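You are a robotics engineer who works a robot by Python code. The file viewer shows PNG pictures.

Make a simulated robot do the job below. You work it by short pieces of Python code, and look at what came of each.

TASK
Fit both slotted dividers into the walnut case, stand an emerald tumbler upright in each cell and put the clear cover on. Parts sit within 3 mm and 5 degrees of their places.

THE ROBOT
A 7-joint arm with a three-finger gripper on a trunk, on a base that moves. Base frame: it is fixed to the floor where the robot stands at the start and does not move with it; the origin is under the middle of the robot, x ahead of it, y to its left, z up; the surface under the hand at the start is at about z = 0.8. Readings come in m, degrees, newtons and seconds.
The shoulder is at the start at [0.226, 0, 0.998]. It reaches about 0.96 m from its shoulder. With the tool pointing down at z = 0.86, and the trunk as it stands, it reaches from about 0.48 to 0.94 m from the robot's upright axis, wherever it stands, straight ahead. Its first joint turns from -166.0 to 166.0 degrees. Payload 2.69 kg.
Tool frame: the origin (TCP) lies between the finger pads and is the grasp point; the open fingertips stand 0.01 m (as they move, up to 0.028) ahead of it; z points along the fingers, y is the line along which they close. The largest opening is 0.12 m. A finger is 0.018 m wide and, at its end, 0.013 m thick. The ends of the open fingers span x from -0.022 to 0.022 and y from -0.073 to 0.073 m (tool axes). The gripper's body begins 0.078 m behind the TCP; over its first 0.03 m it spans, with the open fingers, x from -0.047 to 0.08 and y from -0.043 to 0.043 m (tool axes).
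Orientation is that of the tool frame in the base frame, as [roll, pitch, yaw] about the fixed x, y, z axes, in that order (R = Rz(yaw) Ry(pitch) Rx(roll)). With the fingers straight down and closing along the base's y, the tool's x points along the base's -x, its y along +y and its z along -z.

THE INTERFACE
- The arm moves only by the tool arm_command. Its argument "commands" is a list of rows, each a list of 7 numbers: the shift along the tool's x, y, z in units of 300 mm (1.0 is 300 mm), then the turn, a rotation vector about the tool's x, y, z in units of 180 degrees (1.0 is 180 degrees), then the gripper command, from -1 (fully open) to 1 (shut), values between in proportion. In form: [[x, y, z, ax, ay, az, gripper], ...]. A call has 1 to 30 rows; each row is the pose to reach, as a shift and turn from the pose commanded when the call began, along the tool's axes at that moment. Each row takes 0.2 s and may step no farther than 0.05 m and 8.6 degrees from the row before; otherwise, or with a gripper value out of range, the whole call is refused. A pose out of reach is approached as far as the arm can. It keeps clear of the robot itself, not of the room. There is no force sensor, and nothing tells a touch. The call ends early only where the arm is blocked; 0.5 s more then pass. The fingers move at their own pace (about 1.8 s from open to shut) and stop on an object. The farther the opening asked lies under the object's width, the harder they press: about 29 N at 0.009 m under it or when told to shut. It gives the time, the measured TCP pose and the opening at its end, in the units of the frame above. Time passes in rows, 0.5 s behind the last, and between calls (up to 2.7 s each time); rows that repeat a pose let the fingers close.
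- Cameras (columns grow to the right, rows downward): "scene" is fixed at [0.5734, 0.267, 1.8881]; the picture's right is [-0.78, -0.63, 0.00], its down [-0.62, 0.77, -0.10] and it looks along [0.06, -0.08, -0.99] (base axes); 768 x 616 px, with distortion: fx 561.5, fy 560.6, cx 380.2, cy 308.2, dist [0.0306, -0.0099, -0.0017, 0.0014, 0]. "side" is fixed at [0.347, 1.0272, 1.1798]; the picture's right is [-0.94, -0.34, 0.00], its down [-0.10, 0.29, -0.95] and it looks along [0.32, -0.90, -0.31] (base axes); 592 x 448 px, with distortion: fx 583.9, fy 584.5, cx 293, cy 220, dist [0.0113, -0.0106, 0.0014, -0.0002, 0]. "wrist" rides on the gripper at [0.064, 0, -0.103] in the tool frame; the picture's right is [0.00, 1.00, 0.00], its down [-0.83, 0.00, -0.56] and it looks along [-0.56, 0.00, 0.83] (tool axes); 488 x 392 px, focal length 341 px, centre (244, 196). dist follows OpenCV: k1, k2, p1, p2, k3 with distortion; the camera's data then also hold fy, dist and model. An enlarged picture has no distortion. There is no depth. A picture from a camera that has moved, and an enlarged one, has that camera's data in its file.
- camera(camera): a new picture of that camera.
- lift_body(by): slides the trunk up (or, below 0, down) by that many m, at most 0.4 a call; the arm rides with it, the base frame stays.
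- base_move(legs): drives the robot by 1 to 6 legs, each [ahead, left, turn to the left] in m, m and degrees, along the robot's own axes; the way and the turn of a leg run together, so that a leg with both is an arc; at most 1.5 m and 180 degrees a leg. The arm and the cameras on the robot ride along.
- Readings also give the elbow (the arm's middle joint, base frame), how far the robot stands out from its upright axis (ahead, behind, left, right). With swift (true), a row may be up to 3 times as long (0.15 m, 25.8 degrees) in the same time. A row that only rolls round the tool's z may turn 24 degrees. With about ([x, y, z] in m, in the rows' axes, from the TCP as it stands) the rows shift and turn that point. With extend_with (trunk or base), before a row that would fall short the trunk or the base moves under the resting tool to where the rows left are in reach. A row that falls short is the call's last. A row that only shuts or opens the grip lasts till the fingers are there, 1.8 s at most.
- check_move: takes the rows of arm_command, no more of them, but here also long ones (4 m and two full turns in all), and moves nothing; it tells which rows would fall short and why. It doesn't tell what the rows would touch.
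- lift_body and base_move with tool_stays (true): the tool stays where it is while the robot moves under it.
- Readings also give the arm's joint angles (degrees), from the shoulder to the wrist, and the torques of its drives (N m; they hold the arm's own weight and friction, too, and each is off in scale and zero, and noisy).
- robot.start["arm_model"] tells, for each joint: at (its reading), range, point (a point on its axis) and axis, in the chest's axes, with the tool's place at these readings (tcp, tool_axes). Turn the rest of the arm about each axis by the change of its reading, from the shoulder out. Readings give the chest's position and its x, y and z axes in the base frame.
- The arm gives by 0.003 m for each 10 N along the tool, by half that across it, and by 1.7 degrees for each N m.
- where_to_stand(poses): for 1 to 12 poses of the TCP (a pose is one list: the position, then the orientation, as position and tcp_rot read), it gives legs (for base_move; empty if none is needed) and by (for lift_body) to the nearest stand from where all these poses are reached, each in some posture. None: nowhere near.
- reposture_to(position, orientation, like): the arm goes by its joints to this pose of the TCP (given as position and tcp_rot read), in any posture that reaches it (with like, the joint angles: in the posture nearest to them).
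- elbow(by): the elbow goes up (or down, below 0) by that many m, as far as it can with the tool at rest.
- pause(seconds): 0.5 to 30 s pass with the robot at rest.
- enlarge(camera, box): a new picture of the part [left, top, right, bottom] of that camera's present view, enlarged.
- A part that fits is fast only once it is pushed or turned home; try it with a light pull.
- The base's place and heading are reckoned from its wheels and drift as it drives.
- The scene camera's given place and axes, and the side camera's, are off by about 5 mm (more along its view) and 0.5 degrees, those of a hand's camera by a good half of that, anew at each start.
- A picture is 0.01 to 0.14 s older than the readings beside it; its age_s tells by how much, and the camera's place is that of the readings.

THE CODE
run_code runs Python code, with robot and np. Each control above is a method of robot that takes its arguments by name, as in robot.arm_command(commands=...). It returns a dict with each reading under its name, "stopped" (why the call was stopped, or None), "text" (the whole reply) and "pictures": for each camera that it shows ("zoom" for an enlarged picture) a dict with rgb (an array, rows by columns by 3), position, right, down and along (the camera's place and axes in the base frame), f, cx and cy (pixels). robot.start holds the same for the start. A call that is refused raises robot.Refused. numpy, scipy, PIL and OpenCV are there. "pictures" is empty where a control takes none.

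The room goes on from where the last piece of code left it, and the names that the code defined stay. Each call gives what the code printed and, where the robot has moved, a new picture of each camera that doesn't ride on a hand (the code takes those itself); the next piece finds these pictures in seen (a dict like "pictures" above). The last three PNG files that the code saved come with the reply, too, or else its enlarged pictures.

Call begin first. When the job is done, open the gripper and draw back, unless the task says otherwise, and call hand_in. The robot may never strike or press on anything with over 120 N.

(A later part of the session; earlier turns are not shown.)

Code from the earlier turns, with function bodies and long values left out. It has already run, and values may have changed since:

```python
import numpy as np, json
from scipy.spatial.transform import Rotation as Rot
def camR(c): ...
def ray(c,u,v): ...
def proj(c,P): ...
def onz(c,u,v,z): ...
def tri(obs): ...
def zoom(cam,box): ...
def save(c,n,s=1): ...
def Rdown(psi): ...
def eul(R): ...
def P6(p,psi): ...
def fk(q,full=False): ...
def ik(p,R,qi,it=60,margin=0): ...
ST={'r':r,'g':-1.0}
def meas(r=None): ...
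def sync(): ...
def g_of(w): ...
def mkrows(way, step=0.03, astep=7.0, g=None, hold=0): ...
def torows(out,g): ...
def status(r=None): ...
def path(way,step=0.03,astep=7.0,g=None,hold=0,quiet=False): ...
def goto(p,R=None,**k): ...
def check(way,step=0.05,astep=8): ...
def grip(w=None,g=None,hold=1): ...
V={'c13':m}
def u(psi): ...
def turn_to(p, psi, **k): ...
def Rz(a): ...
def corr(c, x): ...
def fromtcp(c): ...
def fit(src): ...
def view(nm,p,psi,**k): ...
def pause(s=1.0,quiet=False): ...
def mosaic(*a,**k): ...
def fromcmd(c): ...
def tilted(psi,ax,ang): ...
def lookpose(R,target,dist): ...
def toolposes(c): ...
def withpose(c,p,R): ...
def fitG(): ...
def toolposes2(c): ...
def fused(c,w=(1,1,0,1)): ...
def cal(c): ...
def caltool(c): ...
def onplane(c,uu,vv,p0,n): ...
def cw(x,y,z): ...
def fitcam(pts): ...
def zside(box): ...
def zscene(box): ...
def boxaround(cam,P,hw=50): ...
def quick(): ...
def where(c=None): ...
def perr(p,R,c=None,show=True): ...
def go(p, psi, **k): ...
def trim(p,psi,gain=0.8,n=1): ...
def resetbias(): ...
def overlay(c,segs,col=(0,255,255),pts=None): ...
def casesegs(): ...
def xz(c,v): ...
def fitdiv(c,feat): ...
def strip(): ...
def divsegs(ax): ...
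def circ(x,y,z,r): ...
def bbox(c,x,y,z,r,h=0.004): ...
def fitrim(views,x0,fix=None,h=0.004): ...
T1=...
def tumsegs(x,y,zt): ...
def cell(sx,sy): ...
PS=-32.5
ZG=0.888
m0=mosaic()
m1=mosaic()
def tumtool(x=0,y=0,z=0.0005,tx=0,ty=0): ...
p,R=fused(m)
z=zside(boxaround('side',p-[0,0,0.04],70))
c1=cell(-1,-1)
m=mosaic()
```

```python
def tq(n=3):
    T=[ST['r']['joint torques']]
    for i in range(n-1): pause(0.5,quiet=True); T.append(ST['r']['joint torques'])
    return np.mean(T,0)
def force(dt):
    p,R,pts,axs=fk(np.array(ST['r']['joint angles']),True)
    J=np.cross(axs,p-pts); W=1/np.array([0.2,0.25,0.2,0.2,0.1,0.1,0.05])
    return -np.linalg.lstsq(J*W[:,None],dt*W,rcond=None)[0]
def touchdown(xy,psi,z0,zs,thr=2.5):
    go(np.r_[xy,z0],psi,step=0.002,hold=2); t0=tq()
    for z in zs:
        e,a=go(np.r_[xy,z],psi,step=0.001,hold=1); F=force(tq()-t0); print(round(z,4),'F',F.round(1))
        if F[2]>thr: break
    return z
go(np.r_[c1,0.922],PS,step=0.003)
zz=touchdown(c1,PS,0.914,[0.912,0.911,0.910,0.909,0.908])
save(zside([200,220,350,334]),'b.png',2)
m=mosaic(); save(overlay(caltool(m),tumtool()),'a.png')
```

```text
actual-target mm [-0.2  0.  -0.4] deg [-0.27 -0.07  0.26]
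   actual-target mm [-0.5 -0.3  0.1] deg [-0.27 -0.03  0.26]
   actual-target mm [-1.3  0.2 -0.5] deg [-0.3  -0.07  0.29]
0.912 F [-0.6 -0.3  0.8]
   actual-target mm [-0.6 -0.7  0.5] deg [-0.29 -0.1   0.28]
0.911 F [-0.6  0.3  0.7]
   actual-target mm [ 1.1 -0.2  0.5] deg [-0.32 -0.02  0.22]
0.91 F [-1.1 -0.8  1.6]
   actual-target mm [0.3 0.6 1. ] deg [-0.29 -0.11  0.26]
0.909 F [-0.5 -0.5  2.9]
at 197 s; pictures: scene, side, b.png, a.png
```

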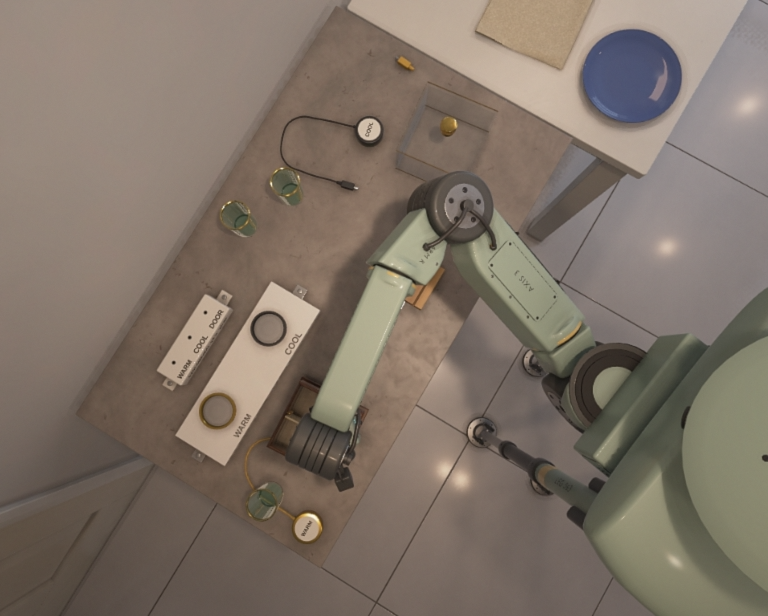

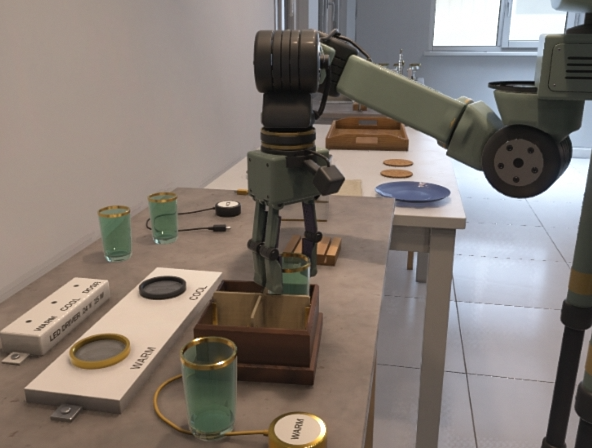

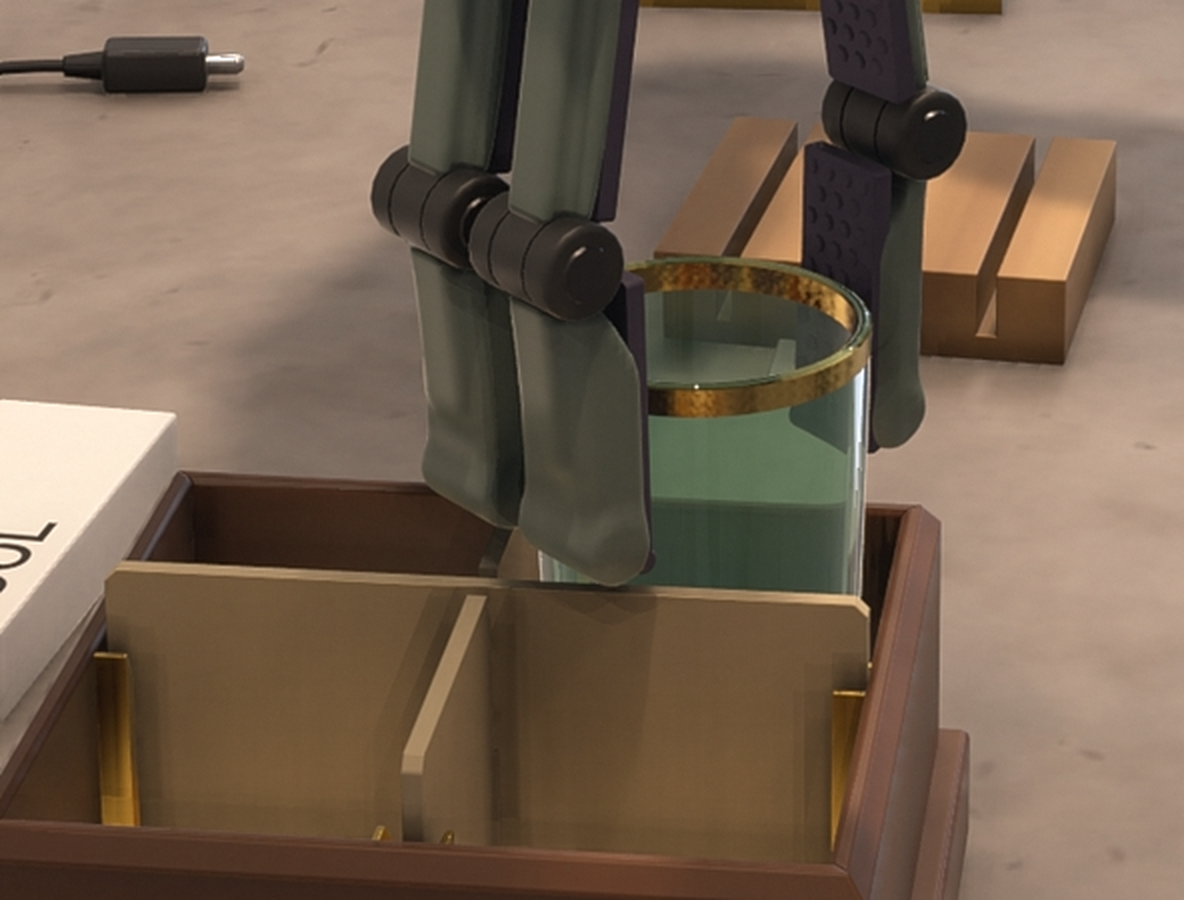

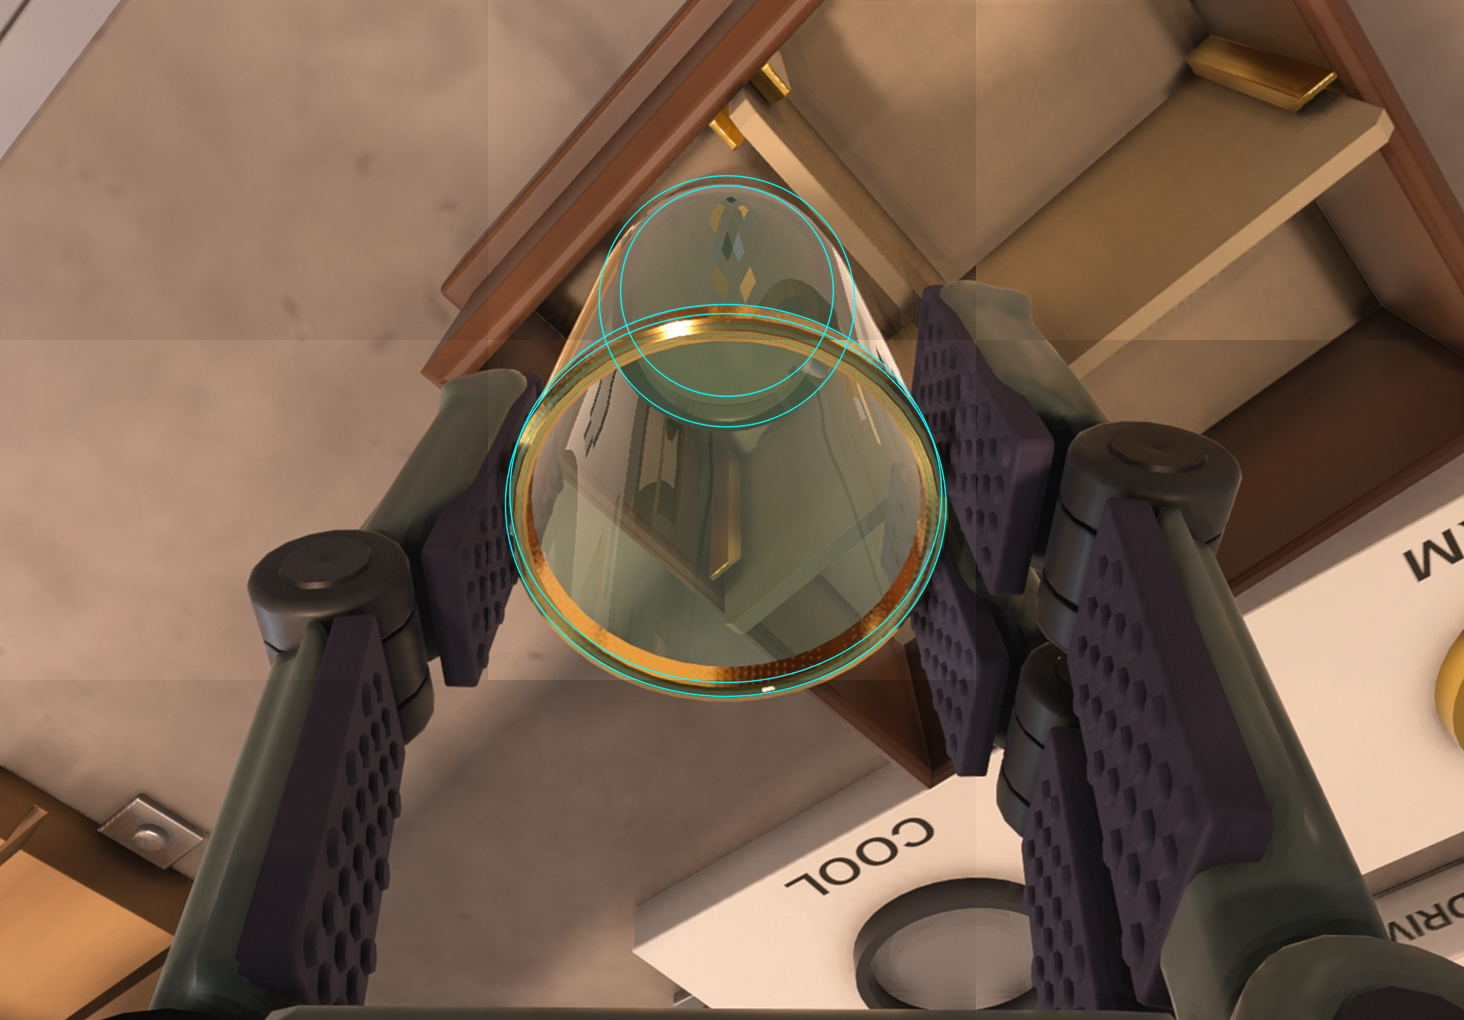

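```python
grip(0.064,hold=2)
go(np.r_[c1,0.95],PS,step=0.005,hold=1)
grip(0.09)
m=mosaic(); save(overlay(cal(m),casesegs()[:1]+[circ(*c1,0.909,0.0267),circ(*c1,0.822,0.0205)]),'a.png')
go(np.r_[c1,0.99],PS)
check([((0.84,0.17,0.99),-10)])
turn_to((0.84,0.17,0.99),8)
grip(0.12)
m=mosaic(); V['f1']=m; save(m,'b.png')
```

```text
t 198.1 p [0.576  0.4076 0.9091] rot [-179.9, 0.2, 147.8] w 0.064 err mm [ 1.1  0.5 -1.4] deg [-0.19 -0.12  0.21] q [13.7, 109.6, -78.3, 117.3, -67.3, 91.2, -42.2] stop None
   actual-target mm [-0.1 -0.1 -0.7] deg [-0.15 -0.1   0.29]
t 201.2 p [0.575  0.4075 0.95  ] rot [-179.8, 0.2, 147.2] w 0.0899 err mm [ 0.1  0.4 -1.5] deg [-0.28 -0.06 -0.39] q [13.8, 112.1, -74.2, 114.4, -63.4, 94.5, -42.8] stop None
   actual-target mm [-1.2 -0.6  0.4] deg [-0.22 -0.08 -0.19]
every row is in reach
t 205.1 p [0.8408 0.1703 0.9899] rot [-179.9, -0.2, -172.1] w 0.0899 err mm [ 0.8  0.3 -0.1] deg [-0.13  0.18 -0.1 ] q [36.3, 108.0, -75.7, 82.5, -73.2, 106.1, -137.1] stop None
t 206.0 p [0.8403 0.1702 0.9918] rot [-179.8, -0.2, -172.1] w 0.12 err mm [0.3 0.2 1.8] deg [-0.23  0.17 -0.1 ] q [36.3, 108.0, -75.7, 82.7, -73.2, 106.1, -137.0] stop None
at 206 s; pictures: scene, side, a.png, b.png
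```

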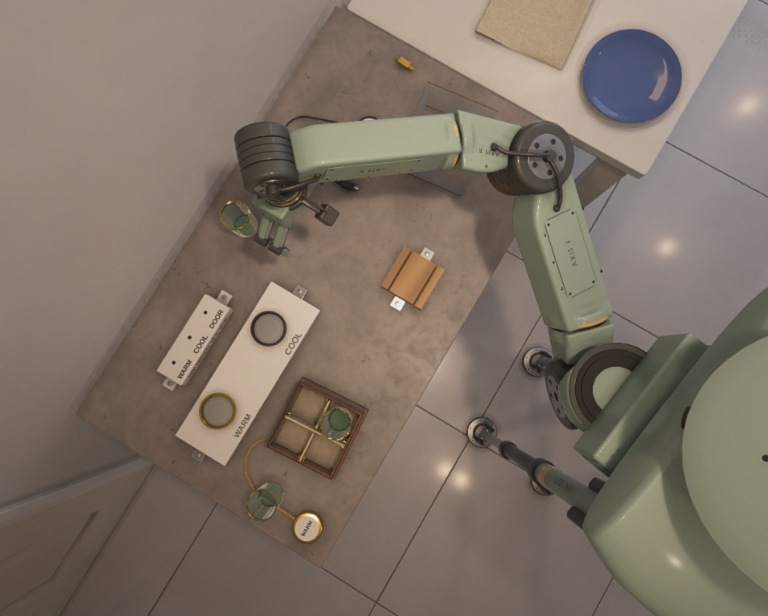

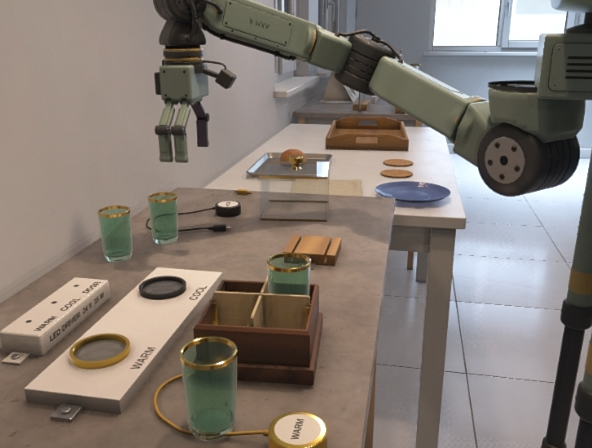

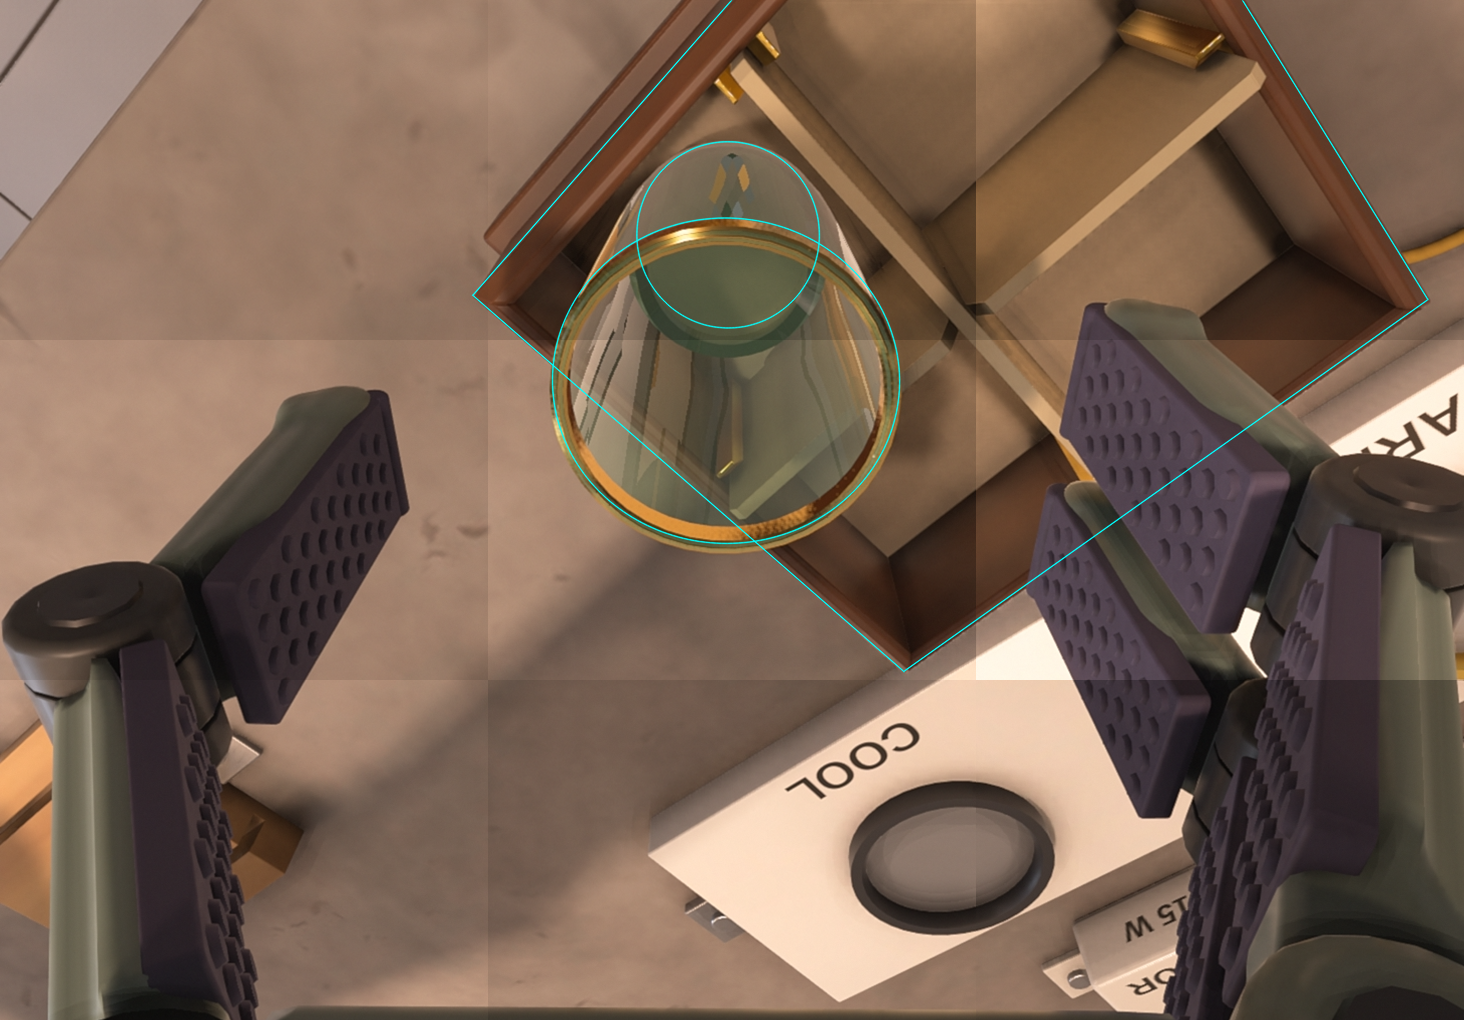

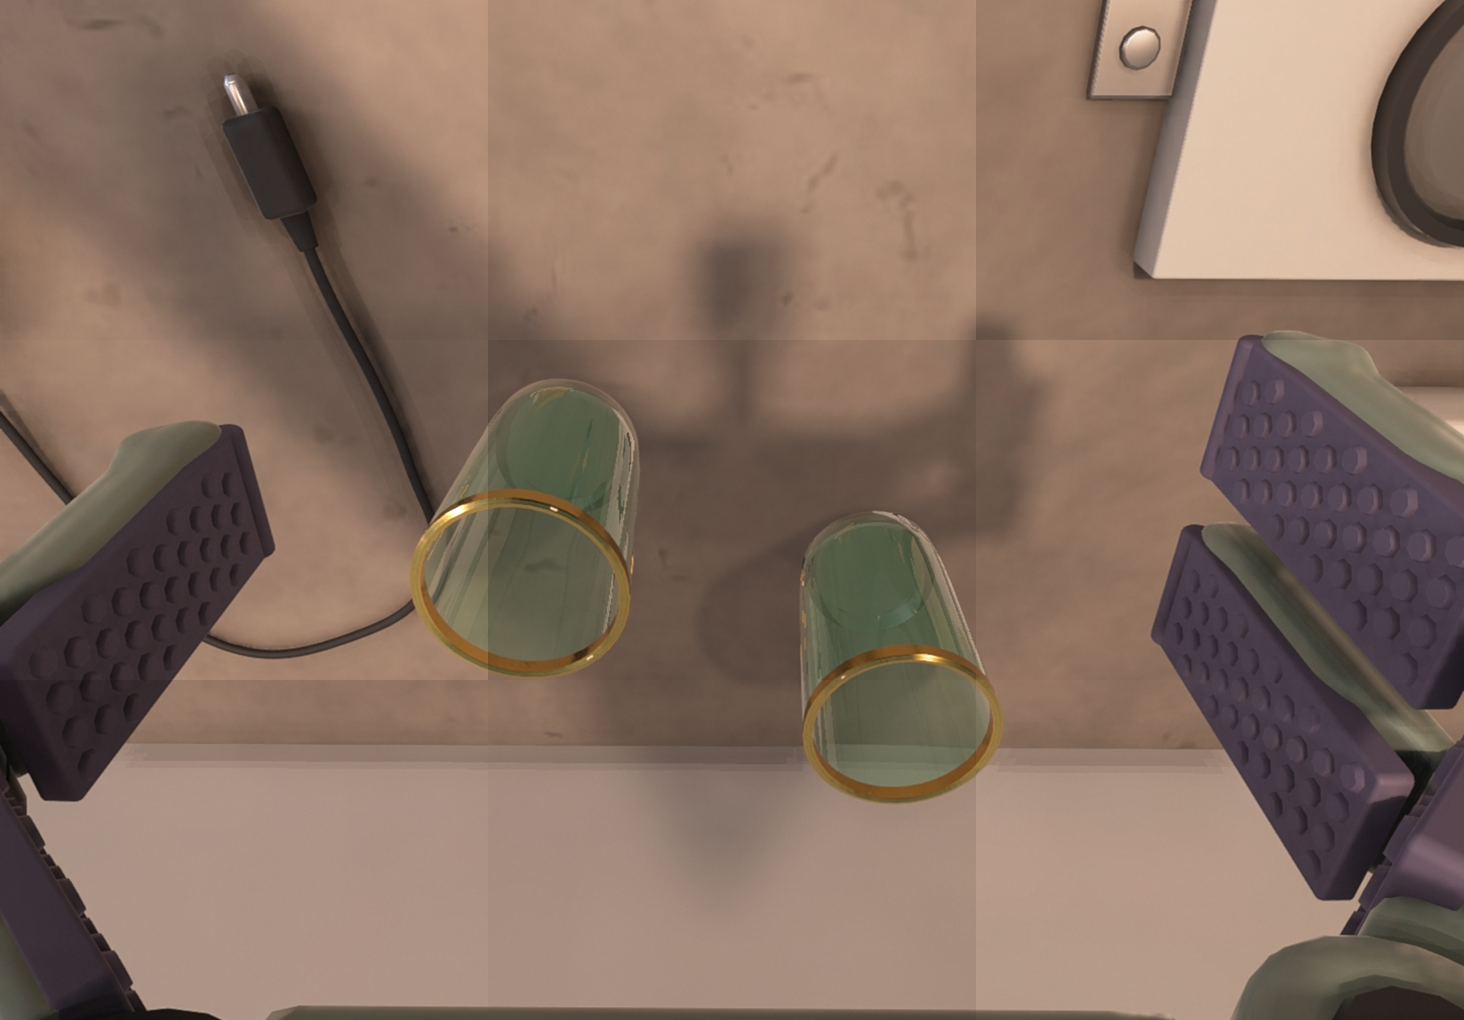

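```python
c=cal(V['f1'])
T4=fitrim([(c,(411,632,490,677))],[0.926,0.13,0.887,0.027],fix=(0.887,0.027))
T3=fitrim([(c,(803,1003,645,803))],[0.958,0.235,0.887,0.027],fix=(0.887,0.027))
e1=onz(c,130,742,0.7995); e2=onz(c,1220,750,0.7995); d=(e2-e1)[:2]; d/=np.linalg.norm(d); n=np.array([d[1],-d[0]])
print(e1,e2,'edge dist',(e1[:2]-T3)@n,(e1[:2]-T4)@n,'T3-T4',np.linalg.norm(T3-T4))
check([(np.r_[T4,0.96],8),(np.r_[T4,0.888],8)])
check([(np.r_[T3,0.96],8),(np.r_[T3,0.888],8)])
save(zside([60,0,300,270]),'a.png',1.5)
```

```text
[0.9257 0.1303] [ 0.2 -0.2 -1.   1.3]
[0.9568 0.2348] [ 0.1 -0.1 -0.4  0.5]
[ 1.0797 -0.0311  0.7995] [1.0217 0.39   0.7995] edge dist 0.0854944904539491 0.1304901220006524 T3-T4 0.10901082570292171
every row is in reach
every row is in reach
at 206 s; pictures: scene, side, a.png
```

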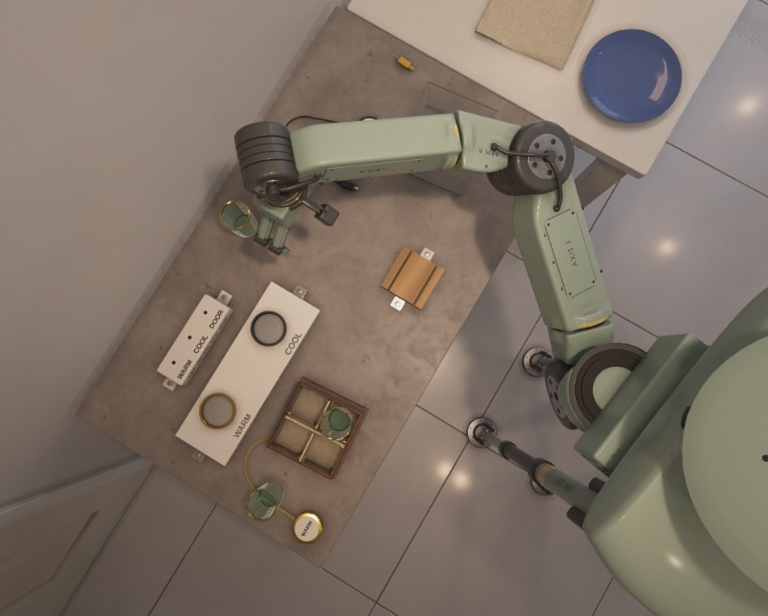

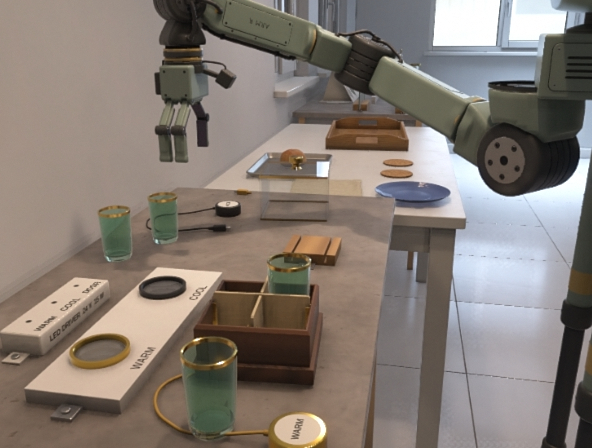

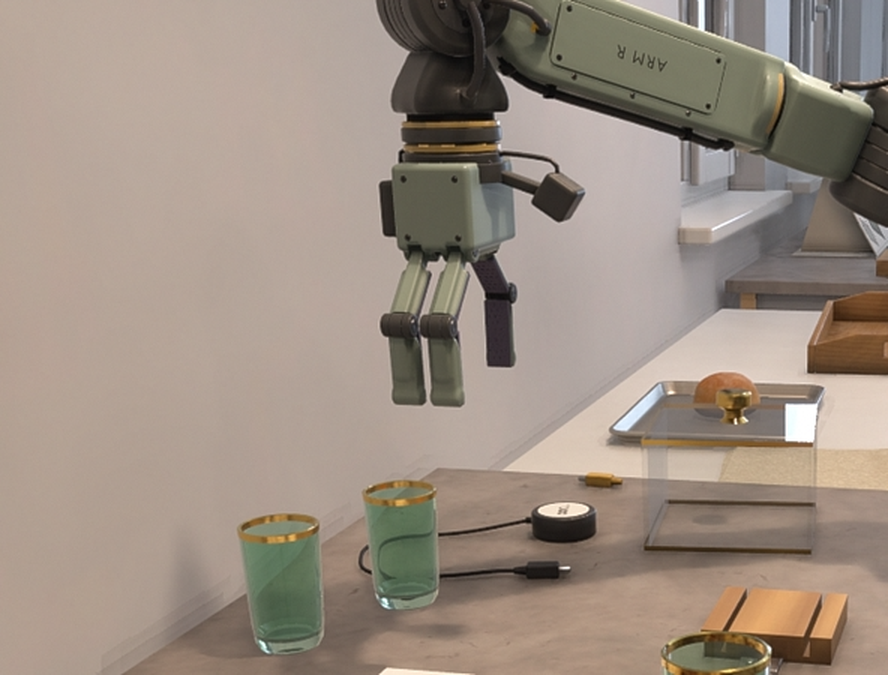

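```python
PS=8
grip(0.078)
go(np.r_[T4,0.96],PS,step=0.02)
go(np.r_[T4,0.925],PS,step=0.005,hold=2)
trim(np.r_[T4,0.925],PS,gain=0.6)
m=mosaic(); save(overlay(cal(m),tumsegs(T4[0],T4[1],0.887)),'a.png'); status()
```

```text
t 207.2 p [0.8403 0.1702 0.9918] rot [-179.8, -0.2, -172.1] w 0.078 err mm [0.3 0.2 1.8] deg [-0.23  0.17 -0.1 ] q [36.3, 108.0, -75.7, 82.7, -73.2, 106.1, -137.0] stop None
   actual-target mm [-1.9 -0.6 -0.3] deg [-0.09  0.48 -0.18]
   actual-target mm [-0.5 -0.9  0.6] deg [-0.2   0.23 -0.26]
   actual-target mm [-1.   0.3 -0. ] deg [ 0.09 -0.21  0.31]
t 211.2 p [0.9243 0.1311 0.9247] rot [-180.0, 0.2, -171.6] w 0.078 err mm [-1.7  0.3 -1.4] deg [-0.09 -0.06  0.16] q [31.3, 102.7, -82.4, 66.5, -81.2, 101.6, -151.5] stop None
at 211 s; pictures: scene, side, a.png
```

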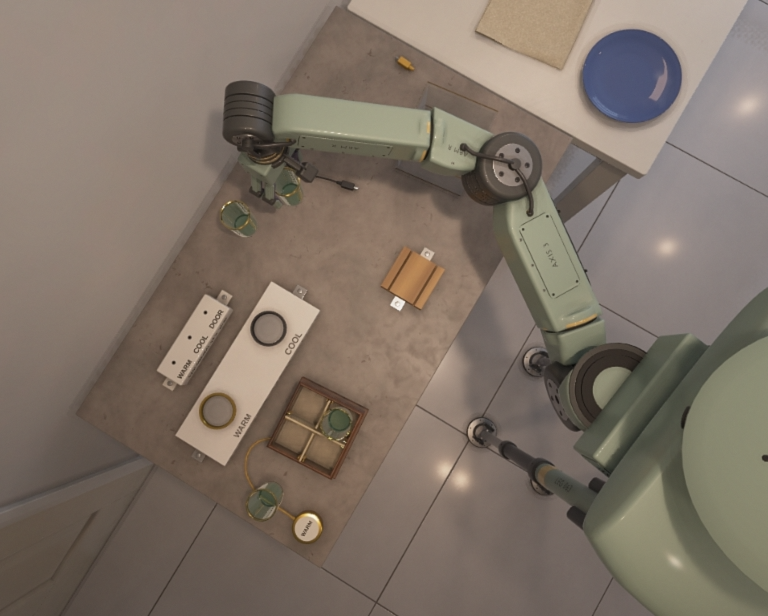

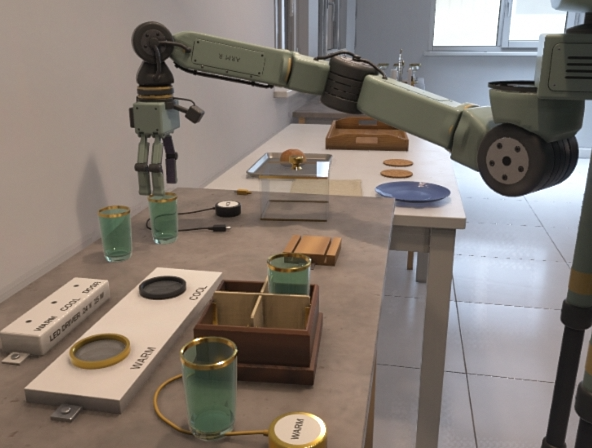

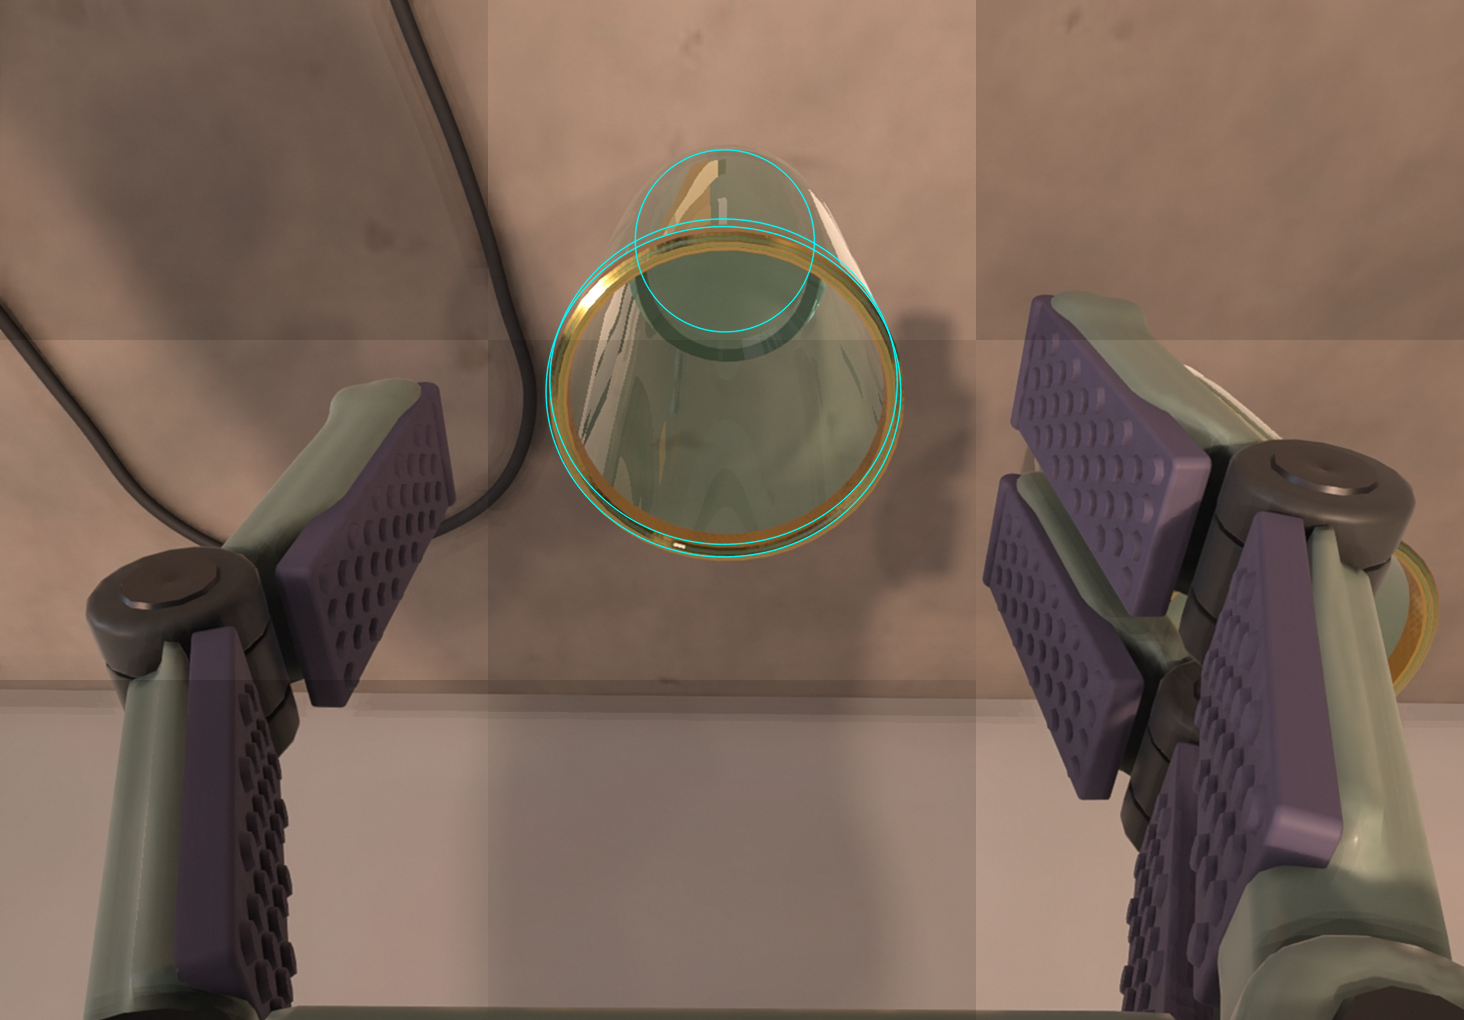

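```python
g4=T4+0.0012*u(8)
go(np.r_[g4,ZG],PS,step=0.005,hold=2)
grip(0.060); m0=mosaic(box=(130,30,360,260))
grip(0.047,hold=3)
go(np.r_[g4,ZG+0.012],PS,step=0.002)
go(np.r_[g4,0.96],PS,step=0.01)
m1=mosaic(box=(130,30,360,260)); status()
save(np.hstack([overlay(caltool(m0),tumtool()),overlay(caltool(m1),tumtool())]),'a.png')
```

```text
actual-target mm [-0.2  0.8 -0.5] deg [ 0.05 -0.21  0.31]
t 214.4 p [0.9265 0.1311 0.8875] rot [-180.0, 0.2, -171.6] w 0.06 err mm [-0.7  0.1 -1.6] deg [-0.09 -0.06  0.16] q [32.0, 99.9, -84.2, 68.8, -82.9, 98.7, -150.6] stop None
t 215.8 p [0.9265 0.131  0.8876] rot [-180.0, 0.2, -171.6] w 0.0521 err mm [-0.7  0.  -1.5] deg [-0.09 -0.06  0.16] q [32.0, 99.9, -84.1, 68.8, -82.9, 98.7, -150.6] stop None
   actual-target mm [-0.5  0.6  0.2] deg [ 0.08 -0.17  0.3 ]
   actual-target mm [-0.2  0.5 -0.6] deg [ 0.11 -0.13  0.31]
t 219.1 p [0.9263 0.1309 0.9598] rot [-180.0, 0.2, -171.6] w 0.0521 err mm [-0.9 -0.1 -1.3] deg [-0.09 -0.06  0.16] q [29.6, 105.4, -81.4, 62.5, -79.9, 104.3, -153.1] stop None
at 219 s; pictures: scene, side, a.png
```

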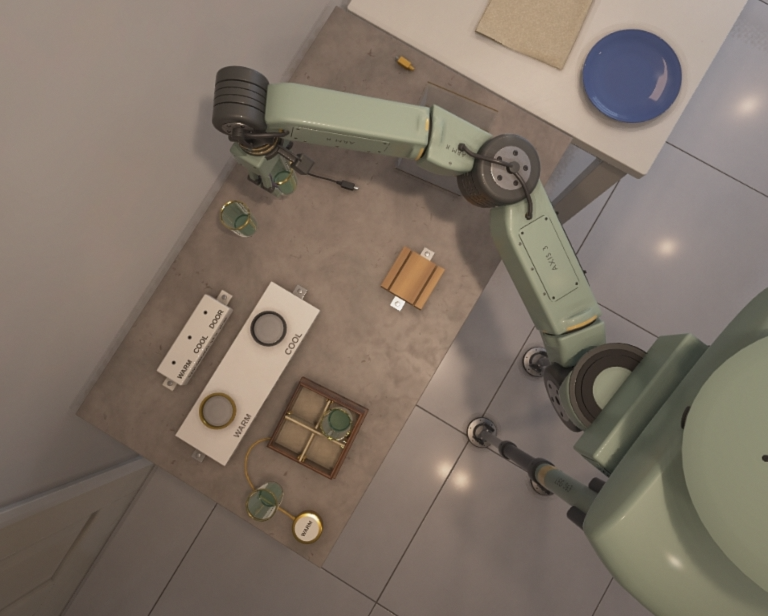

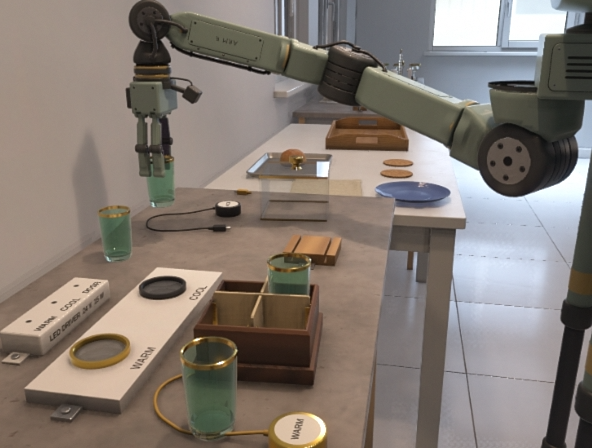

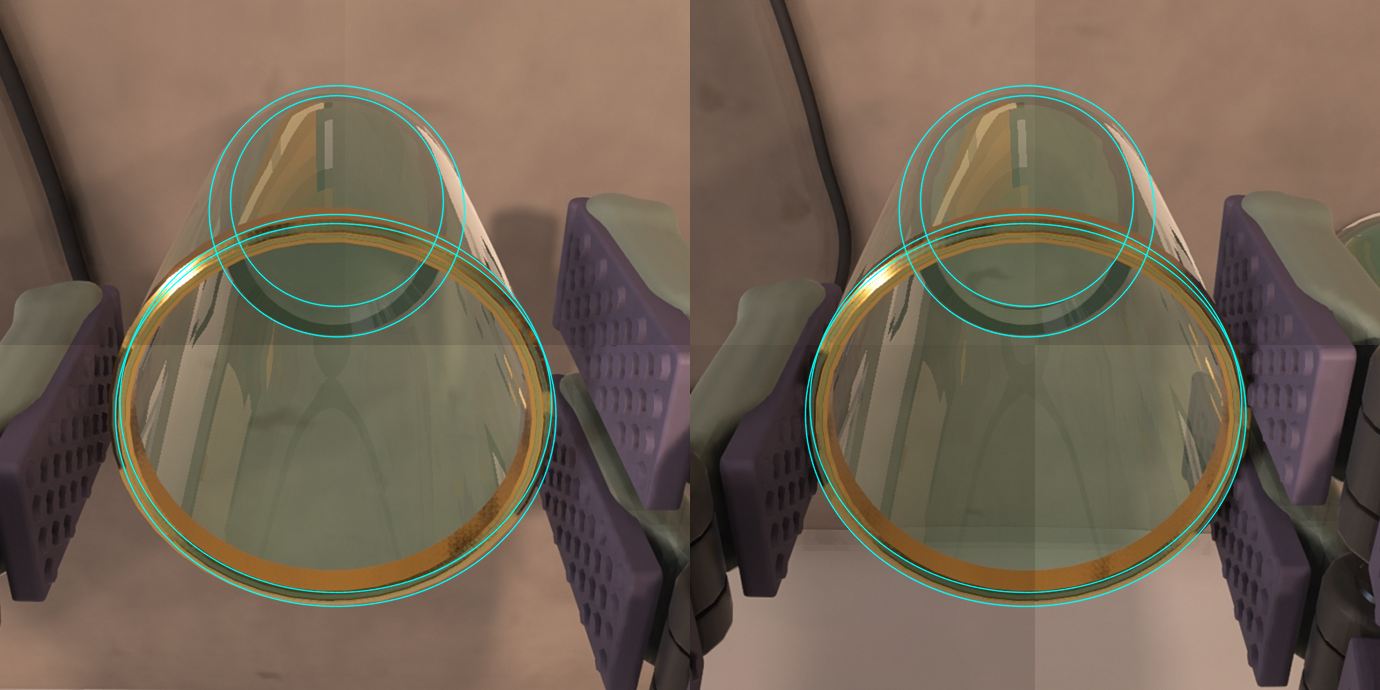

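```python
resetbias()
turn_to((0.85,0.15,1.02),0,step=0.015,hold=0)
c2=cell(1,-1); PS=-122.5
turn_to(np.r_[c2,1.02],PS,step=0.02,astep=6)
c2t=c2+0.0003*u(PS)
go(np.r_[c2t,1.003],PS,step=0.004,hold=3)
go(np.r_[c2t,0.975],PS,step=0.004,hold=2)
m=mosaic(); save(overlay(cal(m),casesegs()[:1]+[circ(*c2,fused(m)[0][2]-0.088,0.0205),circ(*c2,fused(m)[0][2]-0.0005,0.0267)]),'a.png')
save(zside([180,200,340,322]),'b.png',2)
```

```text
t 221.1 p [0.8492 0.1506 1.0184] rot [-179.8, 0.2, 179.8] w 0.0521 err mm [-0.8  0.6 -1.6] deg [-0.2 -0.2 -0.2] q [36.8, 110.4, -75.0, 78.2, -72.2, 107.9, -133.1] stop None
t 225.8 p [0.6339 0.4212 1.0193] rot [179.7, 0.0, 57.4] w 0.0521 err mm [-0.5  0.9 -0.7] deg [-0.16 -0.25 -0.1 ] q [11.7, 117.6, -74.1, 97.9, -60.1, 100.2, 35.3] stop None
   actual-target mm [-0.2 -0.1 -0.3] deg [-0.02 -0.18 -0.16]
   actual-target mm [ 0.4 -0.1 -0.6] deg [-0.05 -0.17 -0.17]
at 229 s; pictures: scene, side, a.png, b.png
```

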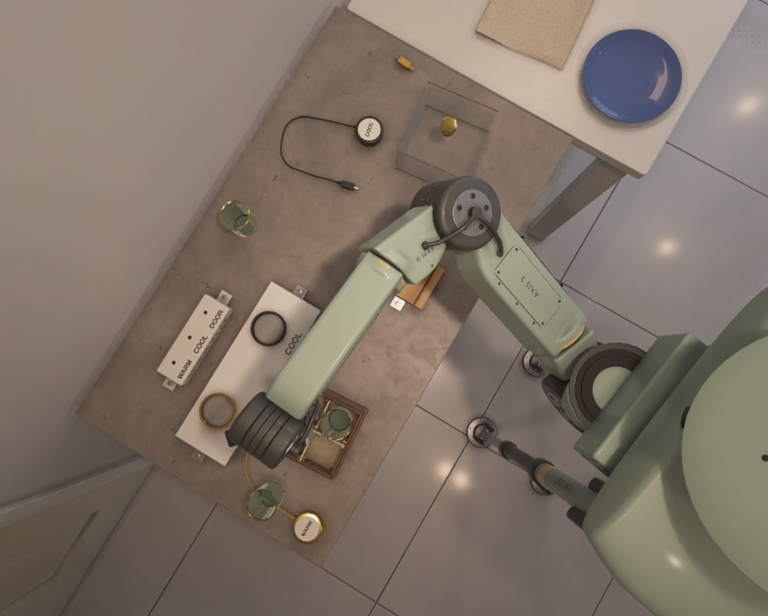

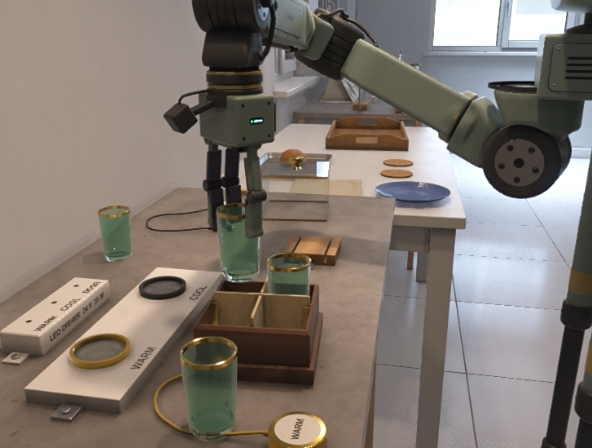

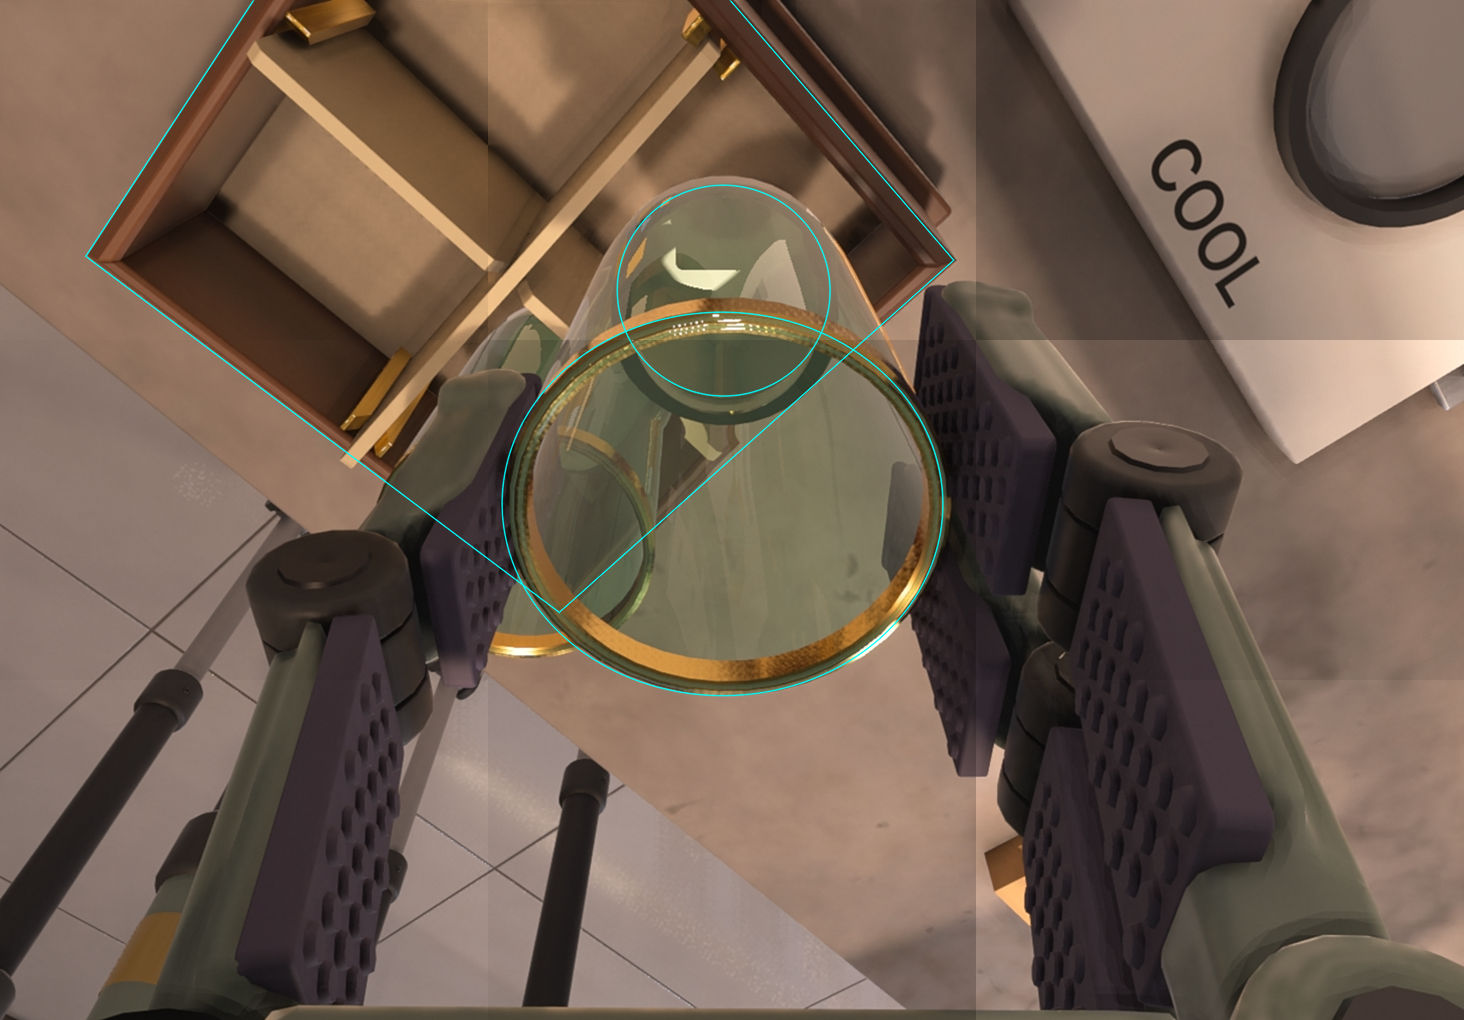

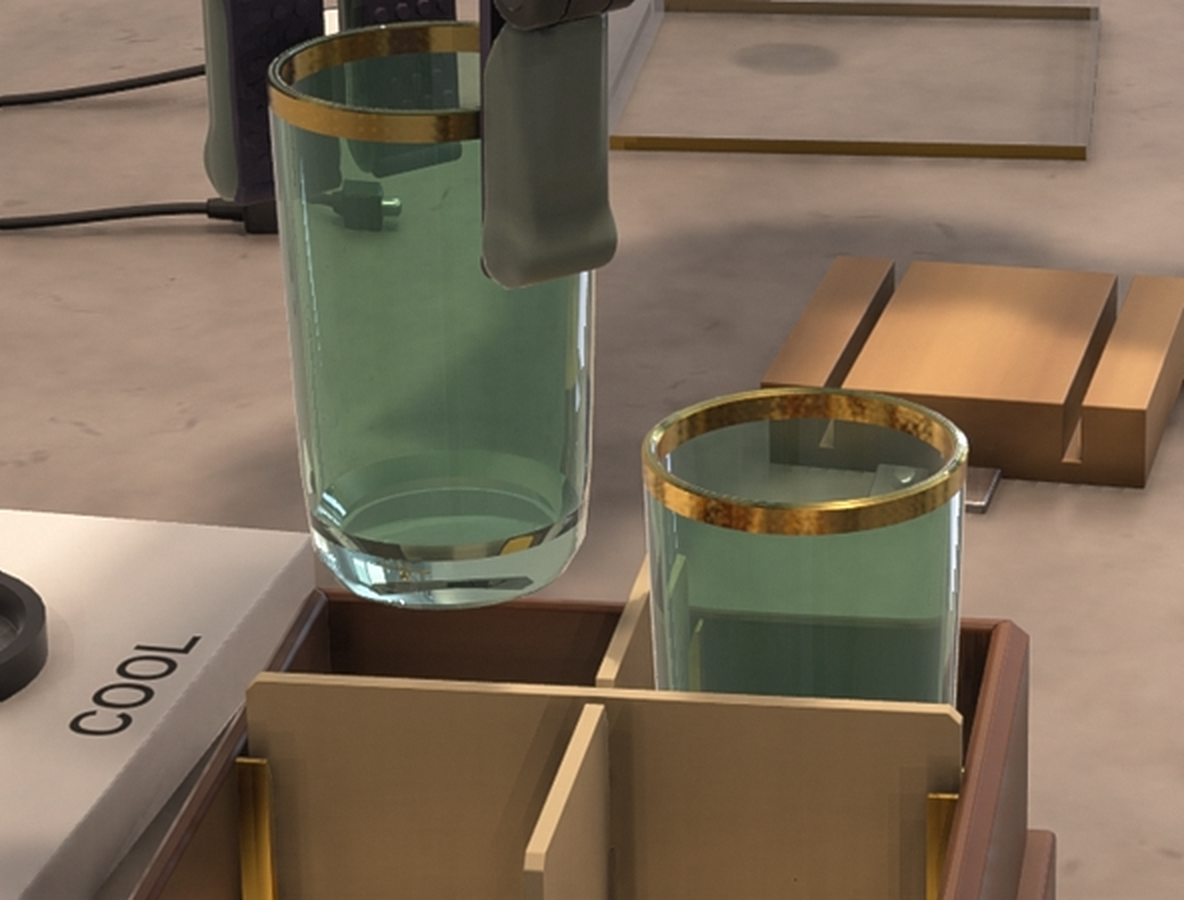

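```python
c2t=c2t-0.0005*u(PS+90)+0.0002*u(PS)
go(np.r_[c2t,0.94],PS,step=0.003,hold=1); za=zside([180,200,340,322])
go(np.r_[c2t,0.922],PS,step=0.003)
zz=touchdown(c2t,PS,0.914,[0.911,0.910,0.909,0.908])
zb=zside([180,200,340,322]); save(np.hstack([za['rgb'],zb['rgb']]),'b.png',1.4)
m=mosaic(); save(overlay(cal(m),casesegs()[:1]+[circ(*c2,0.822,0.0205),circ(*c2,0.9095,0.0267)]),'a.png')
```

```text
actual-target mm [-0.4  0.7  0.4] deg [-0.04 -0.18 -0.13]
   actual-target mm [ 0.4 -0.2  0.2] deg [-0.07 -0.17 -0.13]
   actual-target mm [ 0.2 -0.3 -0.4] deg [-0.04 -0.16 -0.13]
   actual-target mm [ 0.4  0.  -0.4] deg [-0.03 -0.2  -0.15]
0.911 F [ 0.2 -0.2  0.5]
   actual-target mm [0.4 0.  0.1] deg [-0.01 -0.26 -0.13]
0.91 F [1.  0.5 2.1]
   actual-target mm [ 0.3 -0.   1.1] deg [-0.03 -0.3  -0.13]
0.909 F [0.6 0.7 2.3]
   actual-target mm [0.2 0.3 2.1] deg [-0.03 -0.29 -0.08]
0.908 F [0.7 0.9 4. ]
at 242 s; pictures: scene, side, b.png, a.png
```

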